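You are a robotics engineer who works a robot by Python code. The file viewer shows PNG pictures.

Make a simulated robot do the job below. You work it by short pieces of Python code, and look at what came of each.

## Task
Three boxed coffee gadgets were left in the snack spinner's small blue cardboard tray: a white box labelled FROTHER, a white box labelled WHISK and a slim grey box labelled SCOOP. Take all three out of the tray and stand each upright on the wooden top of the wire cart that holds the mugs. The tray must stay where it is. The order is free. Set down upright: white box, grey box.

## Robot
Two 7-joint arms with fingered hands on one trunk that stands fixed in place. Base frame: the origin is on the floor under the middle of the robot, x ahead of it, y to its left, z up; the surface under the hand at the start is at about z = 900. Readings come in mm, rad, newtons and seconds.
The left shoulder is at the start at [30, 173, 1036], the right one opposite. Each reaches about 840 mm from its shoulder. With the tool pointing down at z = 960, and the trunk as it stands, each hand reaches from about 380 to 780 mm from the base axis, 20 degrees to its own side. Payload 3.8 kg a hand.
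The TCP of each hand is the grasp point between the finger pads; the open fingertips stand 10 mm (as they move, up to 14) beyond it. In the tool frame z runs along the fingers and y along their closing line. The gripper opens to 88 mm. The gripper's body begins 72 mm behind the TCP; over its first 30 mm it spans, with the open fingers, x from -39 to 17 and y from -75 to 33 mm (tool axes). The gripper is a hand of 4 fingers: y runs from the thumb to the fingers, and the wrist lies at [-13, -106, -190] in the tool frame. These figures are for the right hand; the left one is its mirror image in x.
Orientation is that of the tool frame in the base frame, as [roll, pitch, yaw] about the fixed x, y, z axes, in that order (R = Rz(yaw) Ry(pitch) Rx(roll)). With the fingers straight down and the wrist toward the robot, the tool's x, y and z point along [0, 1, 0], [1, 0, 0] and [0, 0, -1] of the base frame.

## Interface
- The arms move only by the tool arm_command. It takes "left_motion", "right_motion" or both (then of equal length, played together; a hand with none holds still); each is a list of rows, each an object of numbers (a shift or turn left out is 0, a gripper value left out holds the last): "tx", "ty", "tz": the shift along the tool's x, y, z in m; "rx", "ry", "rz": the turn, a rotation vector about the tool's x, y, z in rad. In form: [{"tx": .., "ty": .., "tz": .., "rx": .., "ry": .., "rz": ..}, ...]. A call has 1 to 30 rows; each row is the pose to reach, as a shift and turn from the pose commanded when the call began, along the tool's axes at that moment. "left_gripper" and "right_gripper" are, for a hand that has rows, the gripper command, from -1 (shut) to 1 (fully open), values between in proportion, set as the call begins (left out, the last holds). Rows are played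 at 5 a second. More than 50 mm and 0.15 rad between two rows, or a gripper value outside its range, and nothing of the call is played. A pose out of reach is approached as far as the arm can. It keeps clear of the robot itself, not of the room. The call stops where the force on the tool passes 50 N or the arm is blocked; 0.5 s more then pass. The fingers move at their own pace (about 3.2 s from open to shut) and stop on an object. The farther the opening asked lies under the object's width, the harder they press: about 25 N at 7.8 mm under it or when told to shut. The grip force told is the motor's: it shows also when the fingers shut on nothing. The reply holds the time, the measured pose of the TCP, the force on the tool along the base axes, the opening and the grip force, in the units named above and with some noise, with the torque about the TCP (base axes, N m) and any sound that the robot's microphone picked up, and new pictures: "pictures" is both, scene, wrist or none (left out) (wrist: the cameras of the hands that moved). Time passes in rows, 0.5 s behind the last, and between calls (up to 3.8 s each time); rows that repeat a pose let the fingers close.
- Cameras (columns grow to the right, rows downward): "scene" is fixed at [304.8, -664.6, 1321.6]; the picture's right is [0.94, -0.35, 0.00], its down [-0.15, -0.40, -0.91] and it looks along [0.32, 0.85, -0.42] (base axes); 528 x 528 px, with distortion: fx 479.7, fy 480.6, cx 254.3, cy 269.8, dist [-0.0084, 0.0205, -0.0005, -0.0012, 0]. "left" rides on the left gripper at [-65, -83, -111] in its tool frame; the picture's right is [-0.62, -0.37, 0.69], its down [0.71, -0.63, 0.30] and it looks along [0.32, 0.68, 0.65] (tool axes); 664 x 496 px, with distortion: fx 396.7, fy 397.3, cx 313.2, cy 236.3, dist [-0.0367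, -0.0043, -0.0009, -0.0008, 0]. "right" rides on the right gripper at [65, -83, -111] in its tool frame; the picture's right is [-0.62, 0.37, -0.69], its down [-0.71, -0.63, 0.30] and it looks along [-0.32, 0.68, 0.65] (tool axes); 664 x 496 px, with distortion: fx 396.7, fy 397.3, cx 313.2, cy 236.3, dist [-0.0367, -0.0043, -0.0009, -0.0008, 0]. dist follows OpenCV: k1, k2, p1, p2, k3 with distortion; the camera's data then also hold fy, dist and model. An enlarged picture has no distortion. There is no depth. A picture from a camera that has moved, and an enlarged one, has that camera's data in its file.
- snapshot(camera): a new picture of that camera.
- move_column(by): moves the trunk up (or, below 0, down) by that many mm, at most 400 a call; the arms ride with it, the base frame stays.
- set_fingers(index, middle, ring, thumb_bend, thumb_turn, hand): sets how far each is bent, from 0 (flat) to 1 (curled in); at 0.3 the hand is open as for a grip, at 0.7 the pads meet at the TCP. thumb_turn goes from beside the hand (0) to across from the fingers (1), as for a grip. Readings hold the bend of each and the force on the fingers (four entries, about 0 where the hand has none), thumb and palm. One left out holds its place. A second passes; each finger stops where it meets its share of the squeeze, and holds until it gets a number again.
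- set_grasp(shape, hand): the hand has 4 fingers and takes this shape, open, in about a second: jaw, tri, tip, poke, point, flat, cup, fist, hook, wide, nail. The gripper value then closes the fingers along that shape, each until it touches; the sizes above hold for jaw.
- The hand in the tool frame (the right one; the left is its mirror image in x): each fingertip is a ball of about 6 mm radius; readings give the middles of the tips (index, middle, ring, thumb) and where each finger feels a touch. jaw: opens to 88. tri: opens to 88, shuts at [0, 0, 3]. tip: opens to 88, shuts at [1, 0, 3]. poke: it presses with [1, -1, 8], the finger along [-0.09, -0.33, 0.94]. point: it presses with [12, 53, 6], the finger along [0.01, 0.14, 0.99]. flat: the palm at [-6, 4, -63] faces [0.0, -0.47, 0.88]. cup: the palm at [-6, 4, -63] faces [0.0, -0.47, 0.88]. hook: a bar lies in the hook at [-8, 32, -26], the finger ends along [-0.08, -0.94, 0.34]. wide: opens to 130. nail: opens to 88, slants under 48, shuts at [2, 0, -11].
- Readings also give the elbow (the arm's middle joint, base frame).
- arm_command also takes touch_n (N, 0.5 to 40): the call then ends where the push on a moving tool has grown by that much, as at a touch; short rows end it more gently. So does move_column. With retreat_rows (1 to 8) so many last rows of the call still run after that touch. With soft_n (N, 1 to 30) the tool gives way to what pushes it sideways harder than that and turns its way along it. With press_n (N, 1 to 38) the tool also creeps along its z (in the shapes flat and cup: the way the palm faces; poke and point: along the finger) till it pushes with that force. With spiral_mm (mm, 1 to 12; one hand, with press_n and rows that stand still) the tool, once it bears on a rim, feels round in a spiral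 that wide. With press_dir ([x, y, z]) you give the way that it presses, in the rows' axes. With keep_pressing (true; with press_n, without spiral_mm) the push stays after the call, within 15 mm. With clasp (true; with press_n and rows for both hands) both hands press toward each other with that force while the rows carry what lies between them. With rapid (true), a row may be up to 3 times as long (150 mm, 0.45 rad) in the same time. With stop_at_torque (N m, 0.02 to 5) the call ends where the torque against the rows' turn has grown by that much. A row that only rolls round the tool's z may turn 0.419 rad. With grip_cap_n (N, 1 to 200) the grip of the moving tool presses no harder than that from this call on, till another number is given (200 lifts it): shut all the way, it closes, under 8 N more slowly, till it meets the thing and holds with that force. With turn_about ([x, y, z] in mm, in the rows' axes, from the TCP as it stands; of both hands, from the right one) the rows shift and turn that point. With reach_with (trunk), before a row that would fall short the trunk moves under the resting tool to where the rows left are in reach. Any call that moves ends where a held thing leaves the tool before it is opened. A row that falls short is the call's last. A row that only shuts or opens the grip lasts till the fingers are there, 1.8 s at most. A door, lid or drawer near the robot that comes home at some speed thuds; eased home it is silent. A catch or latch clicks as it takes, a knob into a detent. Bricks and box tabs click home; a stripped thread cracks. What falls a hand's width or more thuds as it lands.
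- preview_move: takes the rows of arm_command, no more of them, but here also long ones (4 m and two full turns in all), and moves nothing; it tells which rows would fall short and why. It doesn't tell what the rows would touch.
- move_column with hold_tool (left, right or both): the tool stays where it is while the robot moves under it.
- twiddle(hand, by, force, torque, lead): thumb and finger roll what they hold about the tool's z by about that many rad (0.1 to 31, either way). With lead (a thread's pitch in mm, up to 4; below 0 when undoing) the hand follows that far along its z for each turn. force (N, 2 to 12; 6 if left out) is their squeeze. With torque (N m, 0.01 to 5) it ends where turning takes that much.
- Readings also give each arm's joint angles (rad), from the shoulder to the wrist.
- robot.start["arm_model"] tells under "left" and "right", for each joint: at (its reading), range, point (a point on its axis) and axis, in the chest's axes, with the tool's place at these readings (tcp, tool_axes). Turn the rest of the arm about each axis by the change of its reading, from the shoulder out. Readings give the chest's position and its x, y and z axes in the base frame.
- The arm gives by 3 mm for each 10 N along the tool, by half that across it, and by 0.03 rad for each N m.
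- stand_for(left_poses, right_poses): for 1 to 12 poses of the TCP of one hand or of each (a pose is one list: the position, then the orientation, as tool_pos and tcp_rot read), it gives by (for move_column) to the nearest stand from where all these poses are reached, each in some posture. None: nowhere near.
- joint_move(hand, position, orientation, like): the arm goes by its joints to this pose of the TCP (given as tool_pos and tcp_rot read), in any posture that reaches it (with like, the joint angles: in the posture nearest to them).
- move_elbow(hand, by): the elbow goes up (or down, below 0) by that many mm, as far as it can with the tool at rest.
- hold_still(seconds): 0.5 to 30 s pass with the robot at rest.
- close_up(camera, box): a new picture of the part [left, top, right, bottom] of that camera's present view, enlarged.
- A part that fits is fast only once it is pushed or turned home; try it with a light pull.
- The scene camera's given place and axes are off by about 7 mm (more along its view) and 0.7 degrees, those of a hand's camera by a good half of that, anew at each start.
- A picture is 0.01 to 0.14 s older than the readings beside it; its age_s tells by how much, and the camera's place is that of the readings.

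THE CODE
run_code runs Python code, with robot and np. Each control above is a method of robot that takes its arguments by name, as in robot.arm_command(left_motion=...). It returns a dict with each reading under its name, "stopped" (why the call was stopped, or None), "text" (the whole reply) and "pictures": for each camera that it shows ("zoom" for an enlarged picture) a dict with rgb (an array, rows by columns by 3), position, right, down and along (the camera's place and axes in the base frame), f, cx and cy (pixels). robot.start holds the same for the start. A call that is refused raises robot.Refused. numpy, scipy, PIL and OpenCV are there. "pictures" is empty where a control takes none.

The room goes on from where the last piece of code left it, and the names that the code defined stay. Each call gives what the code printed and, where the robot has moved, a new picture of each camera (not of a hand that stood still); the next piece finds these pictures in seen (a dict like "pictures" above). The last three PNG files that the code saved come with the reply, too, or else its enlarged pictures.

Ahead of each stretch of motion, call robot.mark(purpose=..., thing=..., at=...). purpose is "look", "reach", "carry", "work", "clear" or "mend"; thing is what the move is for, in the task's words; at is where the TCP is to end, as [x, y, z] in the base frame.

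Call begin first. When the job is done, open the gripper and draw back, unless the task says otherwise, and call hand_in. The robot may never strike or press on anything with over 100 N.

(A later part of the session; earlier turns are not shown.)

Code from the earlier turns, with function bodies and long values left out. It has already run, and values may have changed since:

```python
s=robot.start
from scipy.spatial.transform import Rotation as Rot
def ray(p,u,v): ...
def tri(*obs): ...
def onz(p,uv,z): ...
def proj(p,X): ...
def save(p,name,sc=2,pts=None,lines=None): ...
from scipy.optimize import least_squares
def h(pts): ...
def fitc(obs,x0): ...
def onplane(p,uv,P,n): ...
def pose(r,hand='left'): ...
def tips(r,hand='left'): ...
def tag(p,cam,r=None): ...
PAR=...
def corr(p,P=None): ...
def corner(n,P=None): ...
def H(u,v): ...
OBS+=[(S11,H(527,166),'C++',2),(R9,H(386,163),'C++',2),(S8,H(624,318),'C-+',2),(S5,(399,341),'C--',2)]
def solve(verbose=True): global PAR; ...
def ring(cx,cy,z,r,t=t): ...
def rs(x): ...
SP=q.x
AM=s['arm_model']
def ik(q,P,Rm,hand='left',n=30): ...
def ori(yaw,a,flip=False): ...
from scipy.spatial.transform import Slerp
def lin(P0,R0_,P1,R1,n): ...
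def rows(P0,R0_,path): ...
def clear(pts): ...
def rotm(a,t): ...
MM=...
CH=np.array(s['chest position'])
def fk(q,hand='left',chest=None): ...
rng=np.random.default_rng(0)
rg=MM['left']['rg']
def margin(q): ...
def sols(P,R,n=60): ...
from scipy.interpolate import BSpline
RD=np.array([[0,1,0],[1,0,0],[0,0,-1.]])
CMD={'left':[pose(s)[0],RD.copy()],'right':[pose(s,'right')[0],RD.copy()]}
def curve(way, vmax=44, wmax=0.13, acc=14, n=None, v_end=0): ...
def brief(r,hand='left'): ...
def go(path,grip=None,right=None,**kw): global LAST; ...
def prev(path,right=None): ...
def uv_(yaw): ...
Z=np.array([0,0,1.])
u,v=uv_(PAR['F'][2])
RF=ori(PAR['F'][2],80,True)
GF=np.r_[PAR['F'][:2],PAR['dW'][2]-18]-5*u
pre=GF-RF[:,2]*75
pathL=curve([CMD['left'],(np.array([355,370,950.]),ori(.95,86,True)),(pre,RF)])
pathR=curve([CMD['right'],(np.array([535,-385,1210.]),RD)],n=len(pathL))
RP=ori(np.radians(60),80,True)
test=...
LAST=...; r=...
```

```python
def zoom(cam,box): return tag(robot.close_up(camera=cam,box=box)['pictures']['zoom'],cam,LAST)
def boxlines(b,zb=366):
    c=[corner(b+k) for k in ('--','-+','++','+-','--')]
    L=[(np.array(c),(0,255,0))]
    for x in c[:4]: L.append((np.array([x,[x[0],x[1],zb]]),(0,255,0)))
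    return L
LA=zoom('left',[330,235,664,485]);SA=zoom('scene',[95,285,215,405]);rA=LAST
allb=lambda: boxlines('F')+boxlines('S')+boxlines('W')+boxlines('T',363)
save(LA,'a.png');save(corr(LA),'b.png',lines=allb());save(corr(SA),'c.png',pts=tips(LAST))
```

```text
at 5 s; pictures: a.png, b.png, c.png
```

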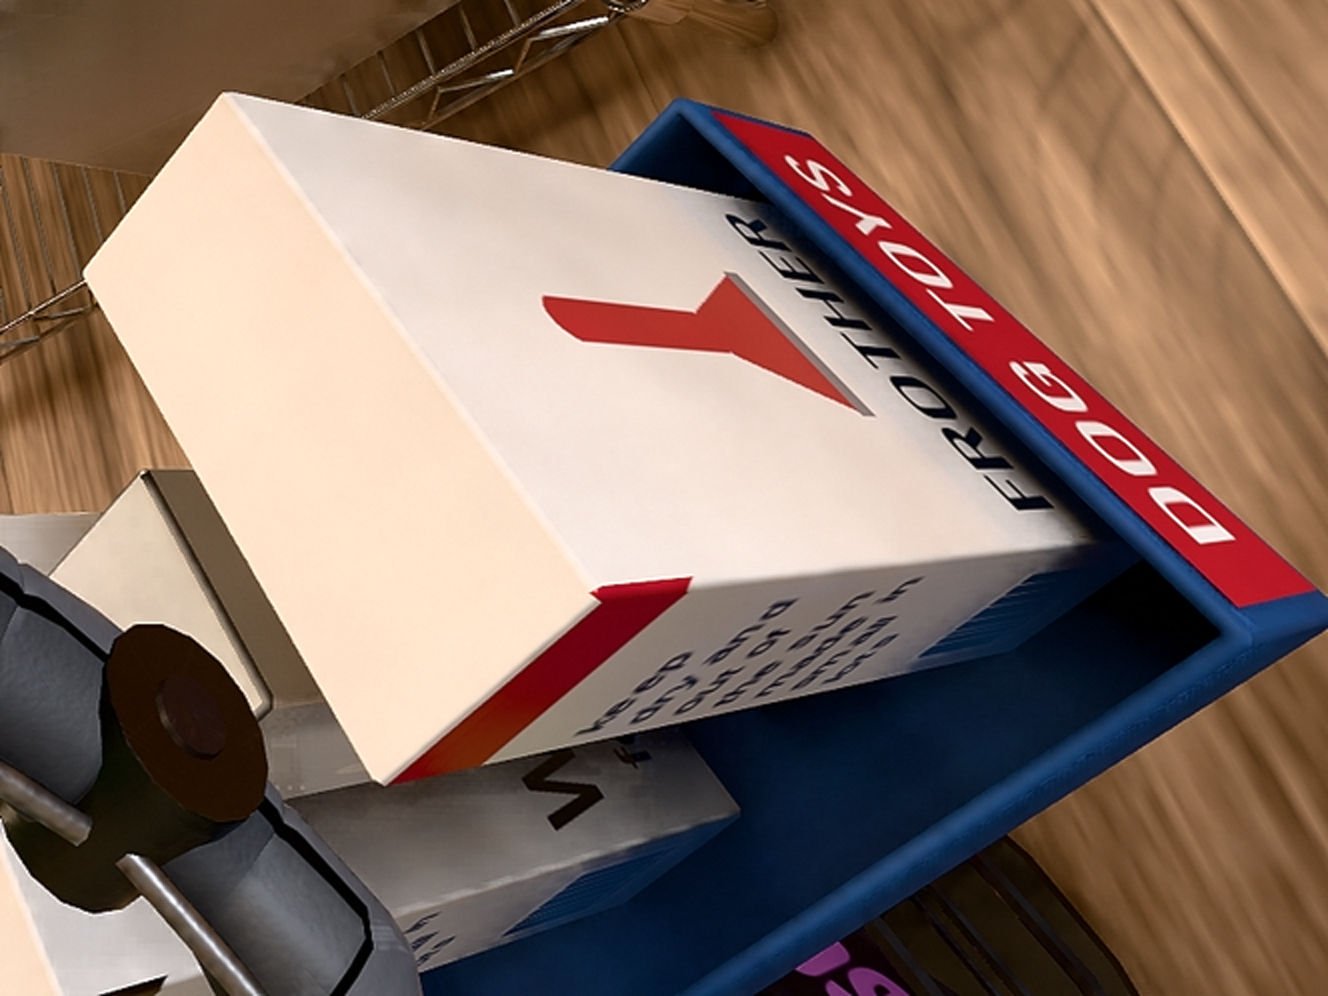

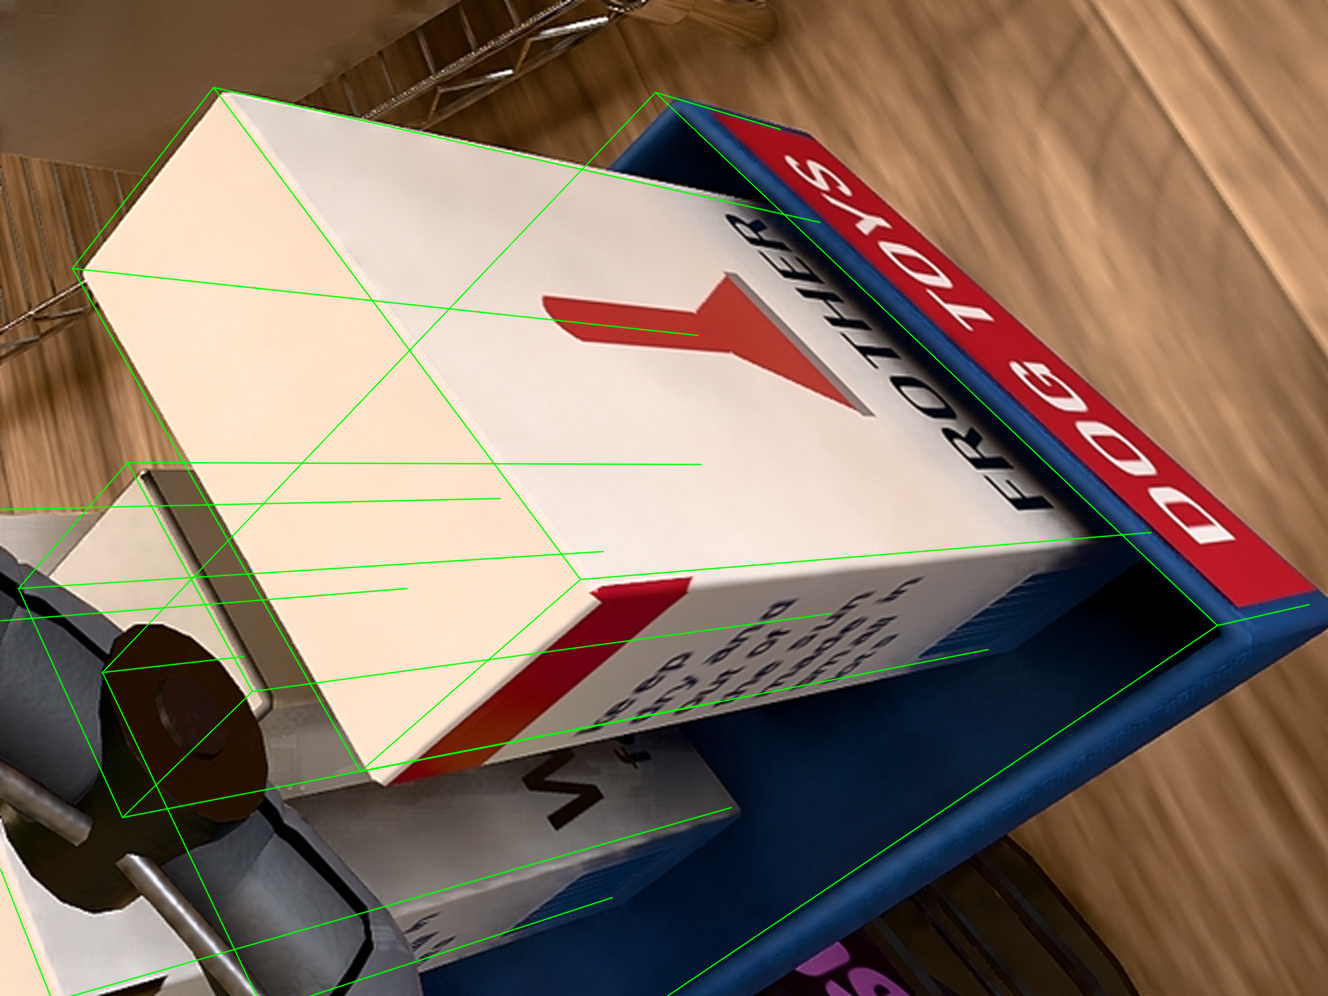

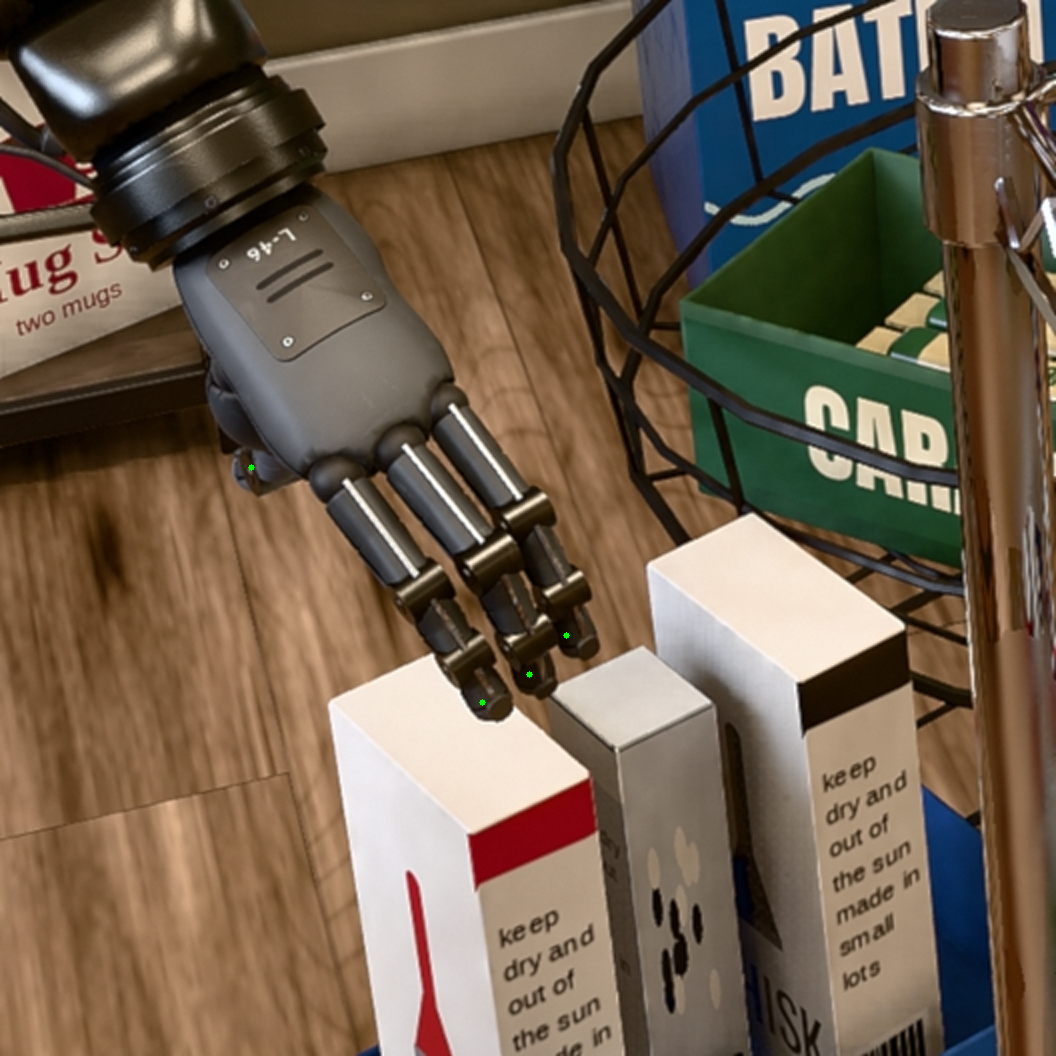

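```python
PAR['Fl']=np.array([366.])
_corner=corner
def corner(n,P=None):
    P=P or PAR
    c=_corner(n,P)
    if len(n)==4 and n[3]=='f': c[2]=P['Fl'][0]
    return c
for k,uv in {'F--':(222,91),'F+-':(81,275),'F++':(381,786),'F-+':(594,593),'S--':(141,469),'S-+':(272,707),'T--':(677,96),'T-+':(1245,637),'F++f':(1013,649),'W-+f':(742,813),'W++f':(622,905)}.items(): OBS.append((LA,H(*uv),k,1.5))
for uv,X in zip([(484,701),(531,675),(572,637),(252,466)],tips(rA)): OBS.append((SA,H(*uv),X,2))
solve()
```

```text
scene [3.57, 3.291, 0.12, -8.714, 16.168, -9.881] +- [2.78, 1.9, 1.38, 1.51, 1.19, 2.7]
left [1.931, -2.906, -6.309, -1.401, 2.823, 6.038] +- [0.88, 1.07, 0.76, 1.43, 1.56, 4.1]
right [-0.129, -1.829, 2.456, -2.213, 1.021, -1.006] +- [1.07, 1.23, 1.15, 2.77, 4.29, 3.65]
F [403.259, 359.761, 0.358] +- [0.53, 0.56, 0.01]
S [456.078, 380.054, 0.358] +- [0.57, 0.62, 0.01]
W [504.511, 393.547, 0.363] +- [0.6, 0.69, 0.01]
T [478.7, 388.127, 0.352] +- [0.67, 0.73, 0.0]
dW [38.645, 81.076, 568.106] +- [0.29, 0.4, 0.65]
dS [33.742, 39.121, 553.339] +- [0.39, 0.46, 0.71]
dT [218.338, 123.965, 419.532] +- [0.74, 0.66, 1.0]
Tb [361.28] +- [1.11]
C [824.44, -49.062, 0.003] +- [2.05, 1.56, 0.0]
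dC [594.675, 330.23, 898.87] +- [3.57, 1.94, 1.56]
Fl [365.2] +- [1.5]
[ 0.2  0.5  0.9  0.5 -0.1 -1.4  1.9 -0.5 -0.7  0.5  0.4 -0.1 -0.3  0.1 -0.4  0.5  0.1 -0.3 -0.3  1.  -0.1 -1.2  0.5 -0.8 -0.5  0.8 -2.5 -0.4 -1.3  1.1  0.5
  0.6  0.9 -0.7 -0.2 -0.1  0.3  0.4 -0.7 -0.7  0.8 -0.8 -0.3  0.7 -0.8  0.1  0.1  1.3 -0.  -1.2  0.   0.1  0.   0.8  0.6  0.7  0.9 -1.  -0.6 -0.1 -1.5 -0.8
  1.   0.1 -0.1  0.2 -0.1  0.1 -0.1 -0.6 -0.1 -0.8  0.   0.1 -0.5 -0.5  0.1 -0.6  0.5  0.4 -0.3  0.   0.1  0.  -0.5 -0.3  0.1  0.4 -0.3  0.6 -0.2 -1.   0.3
 -0.3  0.2  0.5 -0.9 -0.4  0.2  0.7  0.1 -0.1 -0.5 -0.3  2.4 -0.  -0.2  0.7 -0.6 -0.5 -0.9  0.3  0.2 -0.1 -3.3  1.5  0.3  0.   0.4 -1.   0.4  0.3  0.3 -0.1
 -0.6 -0.4  0.6  0.3 -0.1 -0.1 -0.2 -0.2  0.9 -4.6 -0.3 -0.4 -1.5  0.3 -1.9  0.7  0.5  0.  -1.1  2.  -1.2  0.6 -1.  -2.1 -0.3  0.6  1.2 -0.  -0.6  0.8 -0.4
  0.2 -0.2]
at 5 s; pictures: none, as the robot has not moved
```

```python
u,v=uv_(PAR['F'][2]);RF=ori(PAR['F'][2],80,True)
GF=np.r_[PAR['F'][:2],PAR['dW'][2]-19]-6*u
robot.mark(purpose='reach',thing='white box labelled FROTHER',at=GF.round().tolist())
r=go(curve([CMD['left'],(GF,RF)],vmax=20,acc=7),grip=0.56);brief(r);print(GF)
LB=zoom('left',[220,130,664,463]);SB=zoom('scene',[110,325,200,415])
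save(corr(LB),'a.png',sc=1.5,lines=boxlines('F'),pts=tips(r));save(corr(SB),'b.png',pts=tips(r))
```

```text
t 6.7 stopped None
   tool_pos [398.1, 356.2, 548.2]
   tcp_rot [3.139, -0.17, 0.358]
   ft_force [-0.6, 0.0, -0.1]
   ft_torque [0.0, -0.03, 0.01]
   finger_gap 99.6
   gripper_force 0.1
   finger forces [0.0, 0.1, 0.1, 0.0, 0.0, 0.0]
   fingertips [[-4.9, 56.0, -1.5], [8.7, 57.5, 0.3], [23.0, 56.7, -4.4], [0.2, -56.9, -2.4]]
   joint angles [1.016, 1.271, 0.229, 1.443, 0.454, 0.456, -2.693]
   elbow [207.0, 445.3, 1001.9]
   chest [0.8, -0.5, 1037.1]
[397.6 357.7 549.1]
at 7 s; pictures: scene, left, a.png, b.png
```

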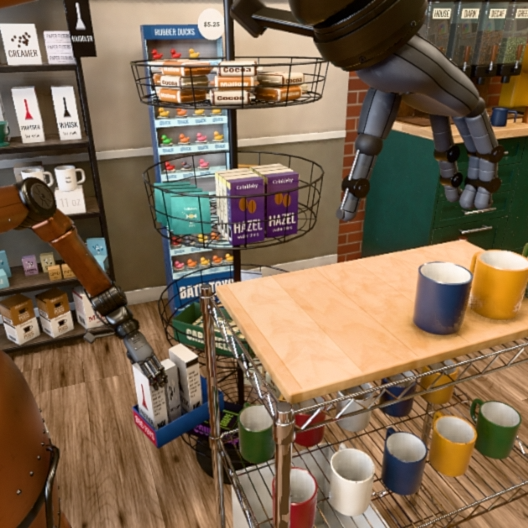

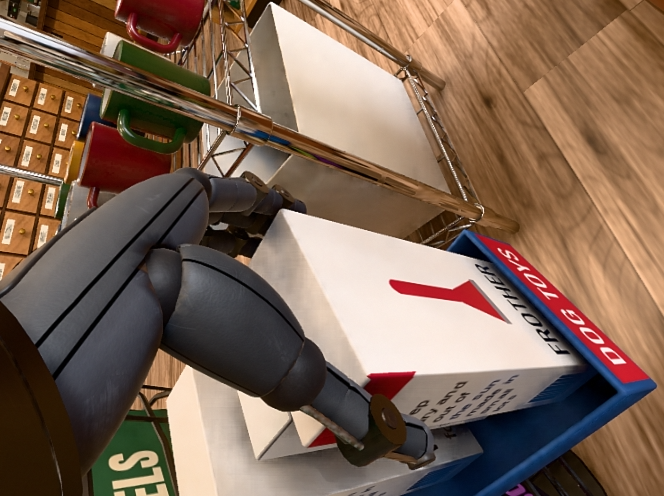

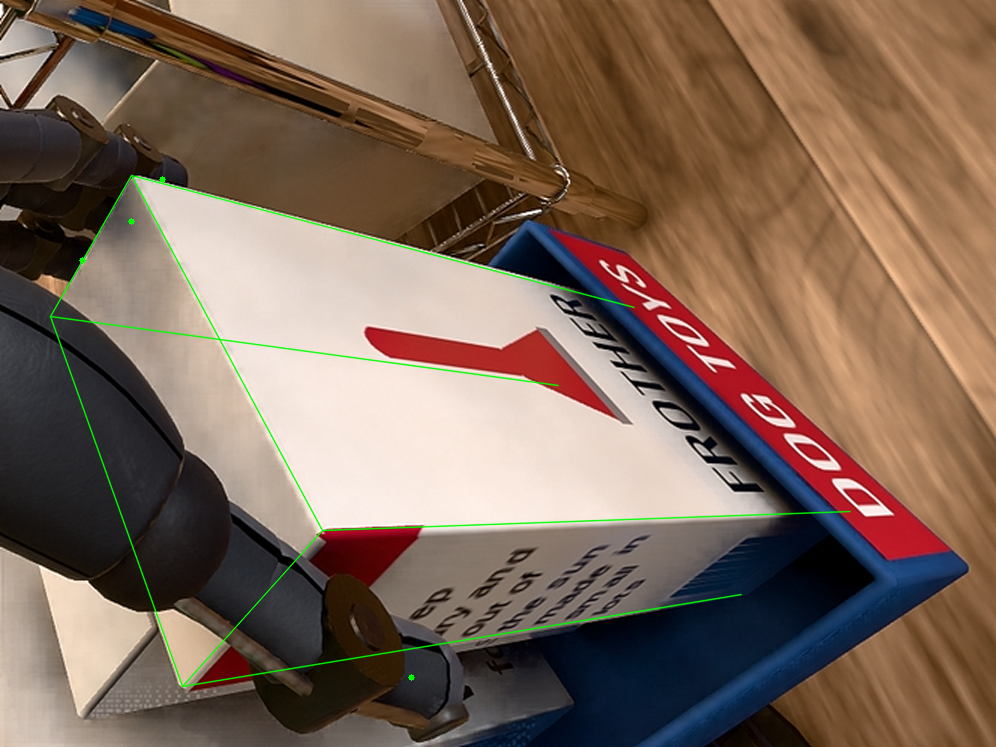

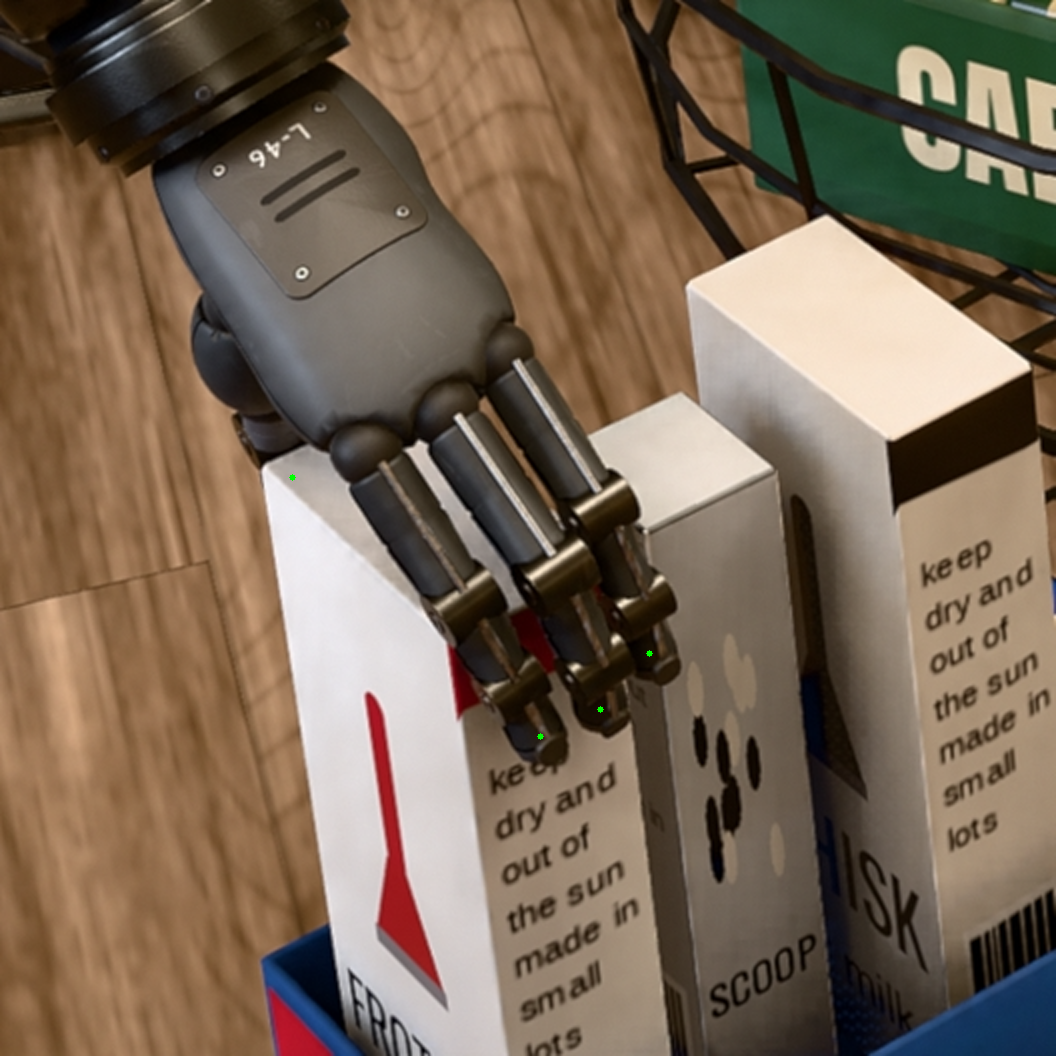

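```python
r=go([CMD['left']],grip=0.08,grip_cap_n=12);print('\n'.join(l for l in r['text'].split('\n') if not l.startswith('right')))
LB=zoom('left',[220,130,664,463]);SB=zoom('scene',[110,325,200,415])
save(corr(LB),'a.png',sc=1.5,lines=boxlines('F'),pts=tips(r));save(corr(SB),'b.png',pts=tips(r),lines=boxlines('F'))
```

```text
time_s: 7.8
left_tool_pos: [397.7, 357.3, 550.3]
left_tcp_rot: [3.14, -0.17, 0.355]
left_ft_force: [-0.7, 1.4, 2.2]
left_mean force: [-0.23, 0.62, 1.11]
left_ft_torque: [-0.06, -0.01, 0.0]
left_finger_gap: 78.9
left_gripper_force: 11.8
left_shape: wide
left_bend: [0.31, 0.34, 0.34, 0.38, 0.97]
left_finger forces: [10.7, 0.9, 0.6, 0.0, 12.7, 0.0]
left_fingertips: [[-5.3, 49.6, 1.8], [8.4, 45.7, 3.1], [23.4, 46.1, 0.1], [-0.3, -47.1, 1.4]]
left_touch: [[-5.3, 40.8, -21.5], [9.3, 41.0, 3.2], [22.8, 40.1, 0.4], [-1.1, -39.9, -20.9]]
left_joint angles: [1.016, 1.267, 0.229, 1.445, 0.454, 0.456, -2.693]
left_elbow: [205.2, 441.2, 1006.7]
left joints allow a turn about the tool's z of: [4.189, -6.283]
trunk travel left (down, up): [-43.0, 547.0]
chest position: [0.8, -0.5, 1037.0]
chest axes: [[1.0, 0.0, -0.0002], [0.0, 1.0, 0.0], [0.0002, 0.0, 1.0]]
at 8 s; pictures: scene, left, a.png, b.png
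```

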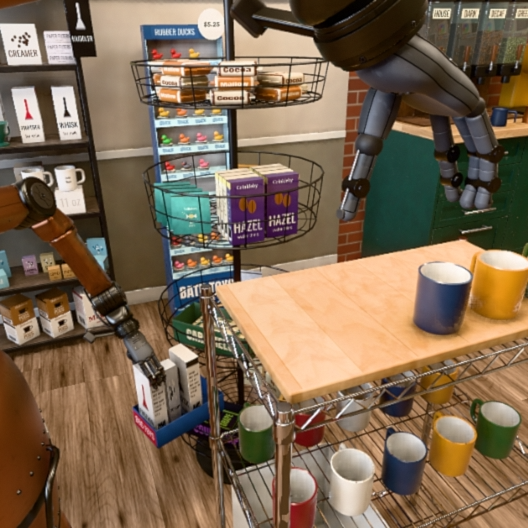

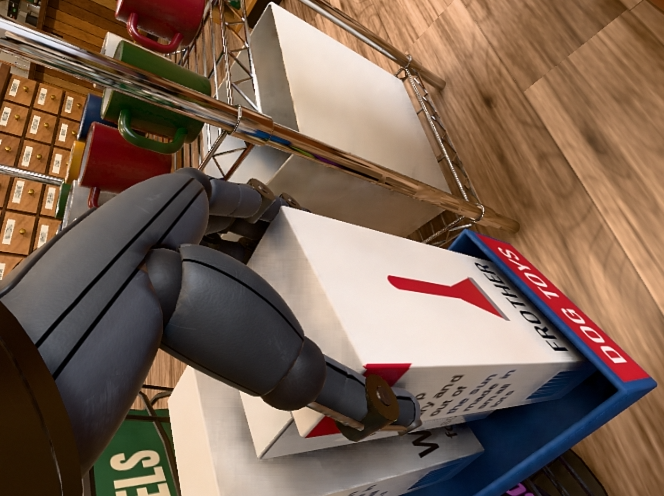

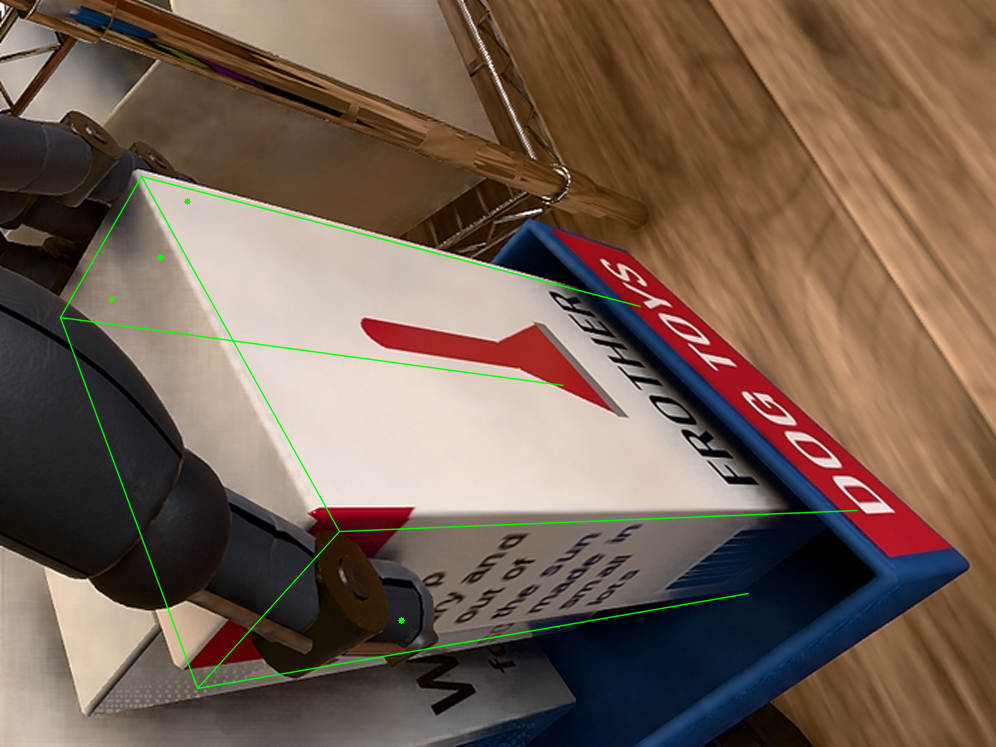

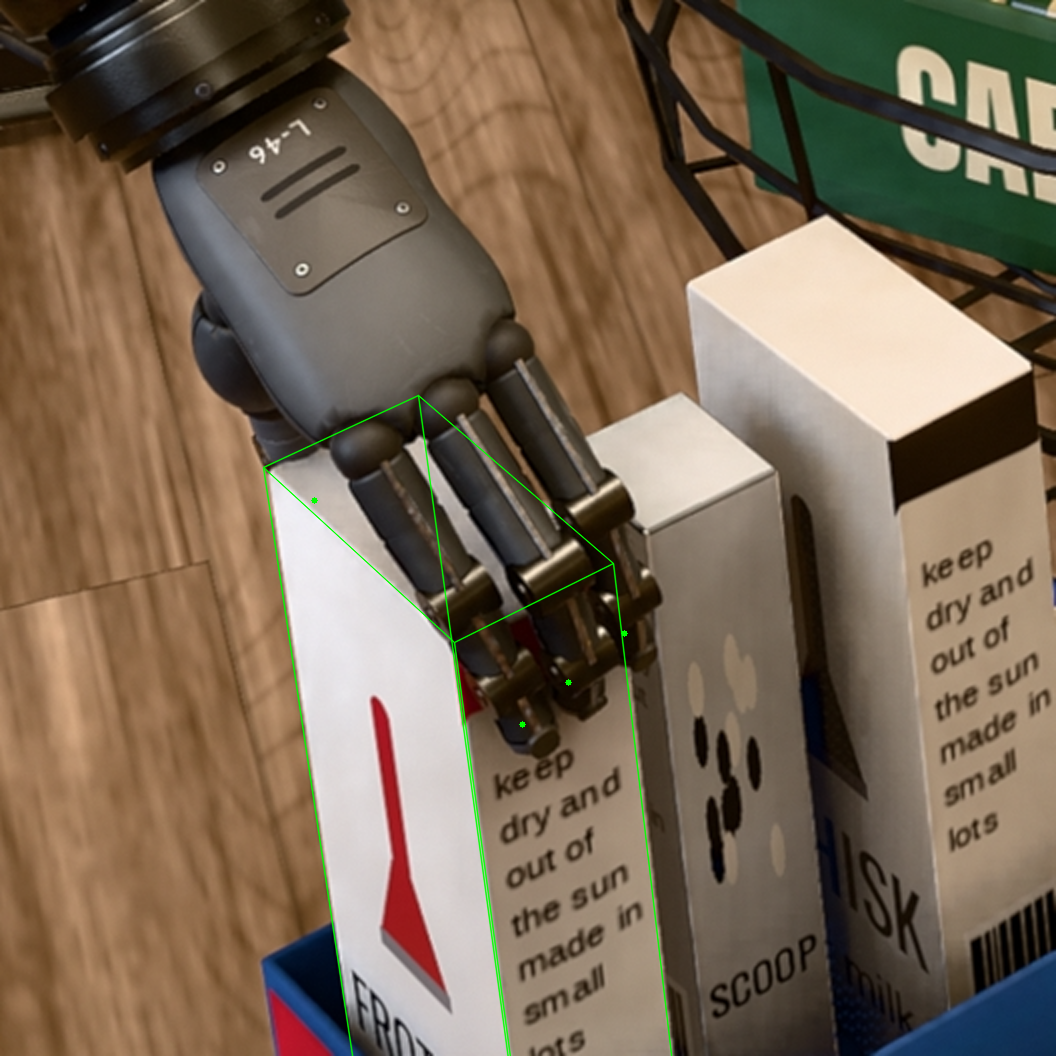

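```python
def show(r): print('stopped',r['stopped']);print('\n'.join(l for l in r['text'].split('\n') if not l.startswith(('right','chest axes'))))
robot.mark(purpose='carry',thing='white box labelled FROTHER',at=[595,-125,1083])
r=go(curve([CMD['left'],(GF+55*Z+2*u,RF)],vmax=18,acc=7));show(r)
LB=zoom('left',[220,130,664,463]);SB=zoom('scene',[105,310,245,450])
save(corr(LB),'a.png',sc=2);save(corr(SB),'b.png',lines=boxlines('T',361))
```

```text
stopped None
time_s: 9.5
left_tool_pos: [399.0, 356.1, 604.9]
left_tcp_rot: [3.14, -0.17, 0.355]
left_ft_force: [0.0, 0.2, -1.7]
left_ft_torque: [-0.05, 0.03, 0.01]
left_finger_gap: 81.0
left_gripper_force: 12.1
left_shape: wide
left_bend: [0.29, 0.33, 0.34, 0.37, 0.97]
left_finger forces: [12.9, 1.1, 1.4, 0.0, 16.1, 0.0]
left_fingertips: [[-5.3, 52.1, 0.4], [9.8, 46.1, 4.5], [23.4, 46.1, 0.1], [-1.1, -46.8, 2.4]]
left_touch: [[-7.4, 42.1, -20.4], [9.5, 40.9, 4.1], [22.8, 40.8, -0.6], [-2.0, -38.8, -20.0]]
left_joint angles: [1.007, 1.108, 0.248, 1.597, 0.452, 0.447, -2.644]
left_elbow: [199.9, 447.3, 1057.0]
left joints allow a turn about the tool's z of: [4.189, -6.283]
trunk travel left (down, up): [-43.0, 547.0]
chest position: [1.0, -0.3, 1037.0]
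at 10 s; pictures: scene, left, a.png, b.png
```

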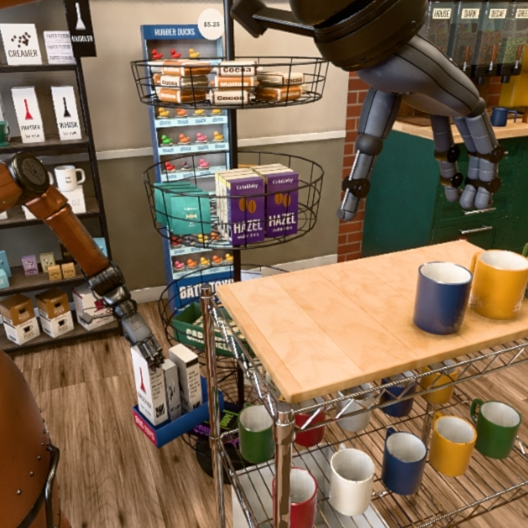

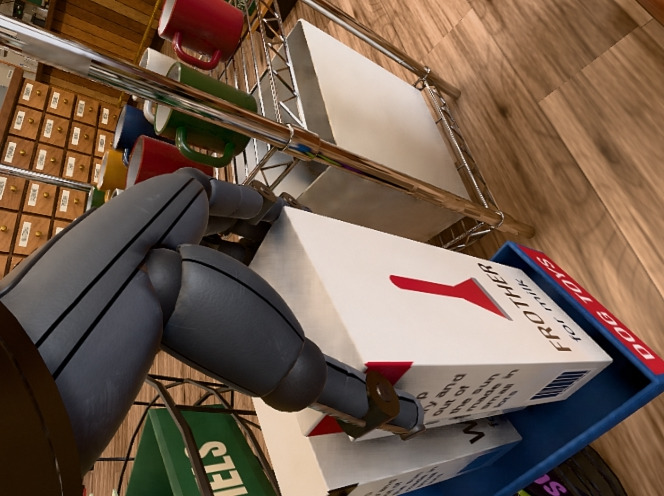

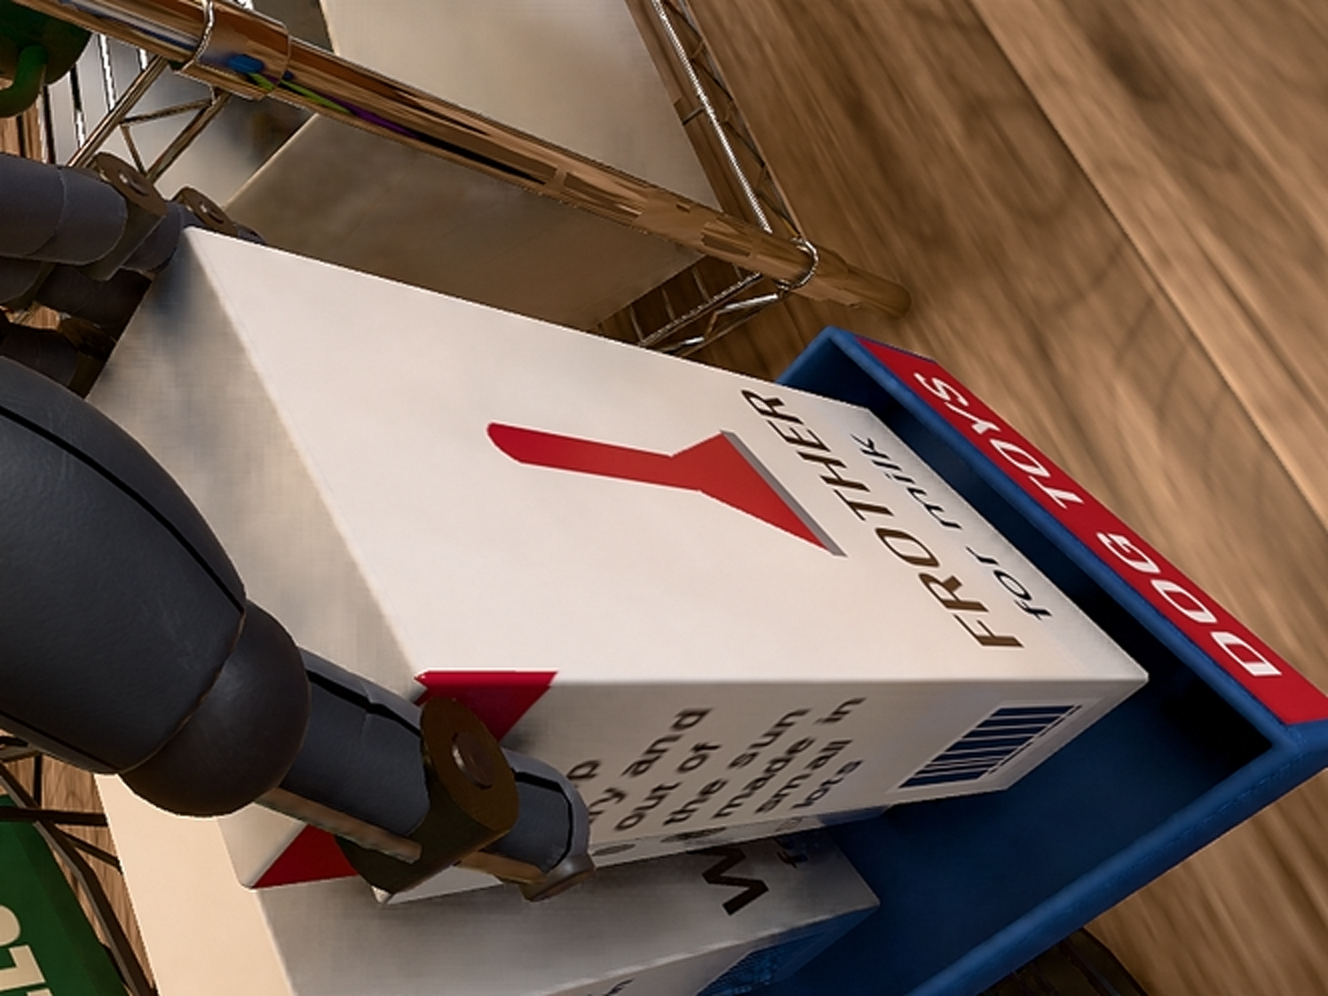

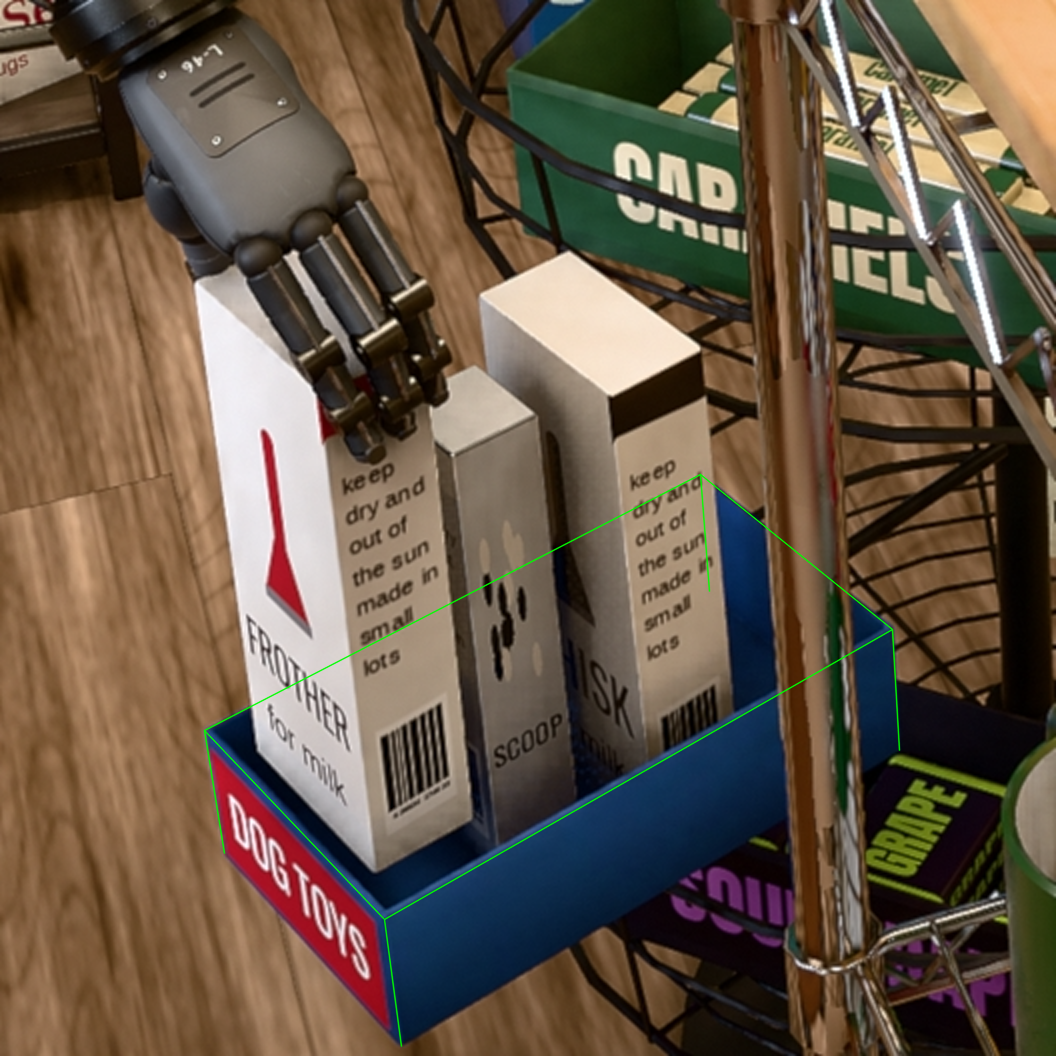

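```python
DW=np.array([38.6,81.1,203.]);DS=np.array([33.7,39.1,188.1])
def bc(k,D): return np.array([(1 if k[0]=='+' else -1)*D[0]/2,(1 if k[1]=='+' else -1)*D[1]/2,D[2] if k[2]=='t' else 0])
def fitbox(obs,D,P0,R0_):
    ob=[(corr(p),k,H(*uv)) for p,d in obs for k,uv in d.items()]
    def f(x):
        R=Rot.from_rotvec(x[3:]/100).as_matrix()@R0_
        return np.concatenate([proj(p,x[:3]+R@bc(k,D))[0]-uv for p,k,uv in ob])
    q=least_squares(f,np.r_[P0,0,0,0],loss='soft_l1');R=Rot.from_rotvec(q.x[3:]/100).as_matrix()@R0_
    print('bottom',q.x[:3],'rpy deg',np.degrees(Rot.from_matrix(R).as_euler('xyz')),'res',q.fun)
    return q.x[:3],R
def inhand(B,r):
    p,R=pose(r);return R.T@(B[0]-p),R.T@B[1]
def world(Hb,P,R): return P+R@Hb[0],R@Hb[1]
def blines(B,D):
    c=lambda k:B[0]+B[1]@bc(k,D);ks=('--','-+','++','+-','--')
    return [(np.array([c(k+e) for k in ks]),(0,200,0)) for e in 'tb']+[(np.array([c(k+'t'),c(k+'b')]),(0,200,0)) for k in ks[:4]]
def Rz(a): return Rot.from_euler('z',a).as_matrix()
def tool_for(Hb,Pb,yaw):
    R=Rz(yaw)@Hb[1].T;return np.array(Pb,float)-R@Hb[0],R
B=fitbox([(LB,{'--t':(184,225),'-+t':(414,675),'++t':(245,889),'--b':(869,407),'-+b':(1150,678),'++b':(1006,789)}),(SB,{'-+t':(194,285),'-+b':(257,750),'--b':(376,872),'+-b':(473,819)})],DW,[403,360,420],Rz(.358))
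HF=inhand(B,LAST);print(HF[0])
def check(path,Hb=None,D=None,q=None):
    q=np.array(LAST['left_joint angles']) if q is None else q
    hp=np.array([[x,y,z] for x in (-20,39) for y,z in ((65,9),(65,-35),(-62,9),(30,-80))]+[[-65,-83,-111],[51,-52,-118]])
    for P,R in path:
        X=P+hp@R.T
        if Hb is not None:
            Bp,BR=world(Hb,P,R);X=np.vstack([X]+[[Bp+BR@(bc(k+'t',D)*[1,1,f]) for k in ('--','-+','++','+-')] for f in (0,.5,1)])
        sp=(np.linalg.norm(X[:,:2]-SP[:2],axis=1)-240).min()
        d=np.maximum(np.maximum(np.array([497,-245,0])-X,X-np.array([1150,146,901])),0)
        q,e=ik(q,P,R);pts=fk(q)[2]
        print(P,'spinner',round(sp),'cart',round(np.linalg.norm(d,axis=1).min()),'zmin',round(X[:,2].min()),np.round(q,2).tolist(),clear(pts),round(e))
YP=np.radians(58)
PF,RPF=tool_for(HF,[600,-120,899],YP)
path=curve([CMD['left'],(CMD['left'][0]+210*Z-4*u,RF),(np.array([405,285,1135.]),ori(.65,80,True)),(np.array([540,0,1135.]),RPF),(PF+25*Z,RPF)],acc=11)
print(len(path));check(path,HF,DW);prev(path)
```

```text
bottom [402.1 359.9 419.8] rpy deg [ 1.4  0.7 20.7] res [-0.5  0.9  4.2  0.2 -0.2 -2.5 -3.9  0.8 -0.3 -0.  -0.2  0.   0.8 -1.7 -1.8 -1.  -1.3  0.6 -1.9  0.3]
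[-27.1  -2.8 183.1]
26
[399.4 358.3 610.5] spinner 82 cart 169 zmin 424 [1.01, 1.09, 0.25, 1.61, 0.45, 0.45, -2.64] (128, 270) 0
[399.1 358.1 627.5] spinner 82 cart 169 zmin 441 [1.01, 1.04, 0.25, 1.65, 0.46, 0.45, -2.63] (128, 270) 0
[398.7 357.5 655.1] spinner 83 cart 168 zmin 469 [1.0, 0.96, 0.25, 1.71, 0.46, 0.46, -2.61] (129, 269) 0
[398.3 356.1 693.4] spinner 84 cart 167 zmin 507 [0.98, 0.85, 0.26, 1.79, 0.47, 0.48, -2.57] (130, 268) 0
[398.  353.8 735.8] spinner 85 cart 165 zmin 550 [0.95, 0.73, 0.25, 1.85, 0.48, 0.52, -2.52] (131, 266) 0
[397.8 350.5 778.2] spinner 86 cart 162 zmin 592 [0.92, 0.62, 0.25, 1.9, 0.48, 0.57, -2.46] (133, 263) 0
[397.9 346.3 820.5] spinner 88 cart 158 zmin 634 [0.89, 0.5, 0.24, 1.93, 0.47, 0.63, -2.39] (134, 260) 0
[398.2 341.  862.7] spinner 92 cart 154 zmin 677 [0.86, 0.39, 0.24, 1.96, 0.48, 0.68, -2.31] (138, 263) 0
[398.8 334.6 904.7] spinner 97 cart 150 zmin 719 [0.82, 0.28, 0.24, 1.98, 0.48, 0.72, -2.2] (142, 270) 0
[399.6 326.9 946.6] spinner 102 cart 146 zmin 760 [0.78, 0.18, 0.24, 1.99, 0.47, 0.77, -2.08] (147, 283) 0
[400.9 317.7 988. ] spinner 107 cart 152 zmin 802 [0.74, 0.09, 0.25, 1.97, 0.45, 0.82, -1.95] (152, 300) 0
[ 404.2  304.1 1028.2] spinner 113 cart 146 zmin 842 [0.7, 0.02, 0.27, 1.94, 0.41, 0.86, -1.8] (158, 317) 0
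[ 410.8  284.2 1065.1] spinner 120 cart 125 zmin 879 [0.65, -0.03, 0.31, 1.9, 0.36, 0.88, -1.62] (165, 332) 0
[ 421.2  257.2 1096. ] spinner 130 cart 97 zmin 910 [0.6, -0.05, 0.38, 1.86, 0.29, 0.88, -1.41] (175, 342) 0
[ 435.3  223.8 1118.1] spinner 143 cart 69 zmin 932 [0.55, -0.05, 0.47, 1.83, 0.18, 0.84, -1.17] (189, 346) 0
[ 451.8  186.8 1130.6] spinner 160 cart 52 zmin 945 [0.49, -0.0, 0.56, 1.8, 0.02, 0.79, -0.9] (207, 345) 0
[ 469.7  148.5 1134.9] spinner 181 cart 48 zmin 949 [0.41, 0.07, 0.63, 1.76, -0.19, 0.76, -0.61] (228, 341) 0
[ 487.8  110.1 1134.7] spinner 204 cart 48 zmin 949 [0.29, 0.17, 0.66, 1.71, -0.42, 0.76, -0.31] (252, 338) 0
[ 505.8   71.6 1133.3] spinner 230 cart 47 zmin 948 [0.14, 0.27, 0.63, 1.65, -0.62, 0.78, -0.05] (278, 334) 0
[ 523.7   33.1 1131. ] spinner 259 cart 45 zmin 946 [-0.01, 0.38, 0.58, 1.57, -0.79, 0.83, 0.17] (308, 331) 0
[ 541.4   -5.4 1127.5] spinner 288 cart 41 zmin 942 [-0.12, 0.49, 0.56, 1.46, -0.87, 0.88, 0.26] (333, 327) 0
[ 558.9  -43.9 1122.9] spinner 317 cart 37 zmin 938 [-0.22, 0.61, 0.53, 1.32, -0.92, 0.93, 0.3] (344, 323) 0
[ 574.5  -78.5 1117.6] spinner 345 cart 32 zmin 933 [-0.3, 0.73, 0.52, 1.18, -0.96, 0.97, 0.31] (355, 317) 0
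[ 585.6 -103.4 1113.2] spinner 366 cart 27 zmin 928 [-0.35, 0.82, 0.51, 1.06, -0.97, 1.01, 0.3] (365, 313) 0
[ 592.4 -118.7 1110.2] spinner 379 cart 24 zmin 925 [-0.39, 0.88, 0.5, 0.97, -0.98, 1.03, 0.28] (373, 310) 0
[ 594.9 -124.4 1109. ] spinner 384 cart 23 zmin 924 [-0.4, 0.9, 0.5, 0.93, -0.98, 1.04, 0.28] (376, 309) 0
every row is in reach
left fingertips at the last pose, as now bent (base frame): [[636.0, -157.0, 1109.0], [638.0, -142.0, 1108.0], [645.0, -131.0, 1115.0], [555.0, -100.0, 1106.0]]
at 10 s; pictures: scene
```

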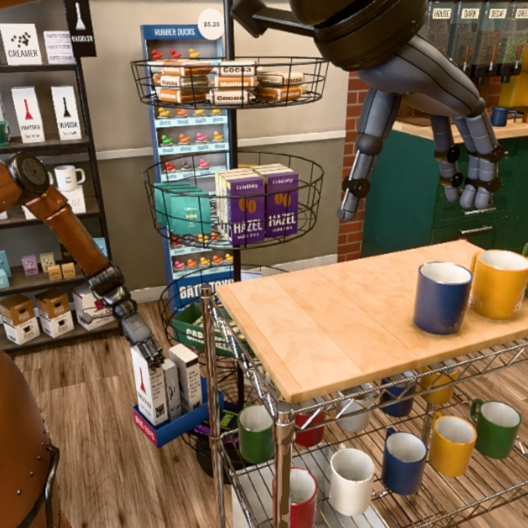

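```python
robot.mark(purpose='carry',thing='white box labelled FROTHER',at=PF.round().tolist())
r=go(path);show(r)
LB=zoom('left',[220,130,664,463]);SB=zoom('scene',[215,170,415,370])
Bw=world(HF,*pose(r));print(Bw[0])
save(corr(LB),'a.png',sc=2,lines=blines(Bw,DW));save(corr(SB),'b.png',lines=blines(Bw,DW))
```

```text
stopped None
time_s: 15.9
left_tool_pos: [592.8, -124.0, 1110.1]
left_tcp_rot: [3.114, -0.179, 1.008]
left_ft_force: [0.4, 0.0, -1.2]
left_ft_torque: [0.0, -0.02, -0.02]
left_finger_gap: 80.8
left_gripper_force: 11.4
left_shape: wide
left_bend: [0.29, 0.33, 0.34, 0.39, 0.97]
left_finger forces: [12.1, 1.9, 1.9, 0.1, 17.1, 0.1]
left_fingertips: [[-5.3, 52.1, 0.4], [10.2, 45.5, 4.1], [23.3, 45.5, 0.7], [-1.3, -45.9, 1.7]]
left_touch: [[-7.5, 41.8, -19.3], [9.7, 40.8, 4.1], [23.6, 42.0, 0.7], [-2.3, -39.1, -20.0]]
left_joint angles: [-0.435, 0.887, 0.435, 0.929, -0.922, 1.021, 0.262]
left_elbow: [271.0, 115.0, 1245.9]
left joints allow a turn about the tool's z of: [0.524, -1.047]
trunk travel left (down, up): [-43.0, 547.0]
chest position: [-0.0, 0.2, 1035.5]
[ 597.9 -120.2  925.1]
at 16 s; pictures: scene, left, a.png, b.png
```

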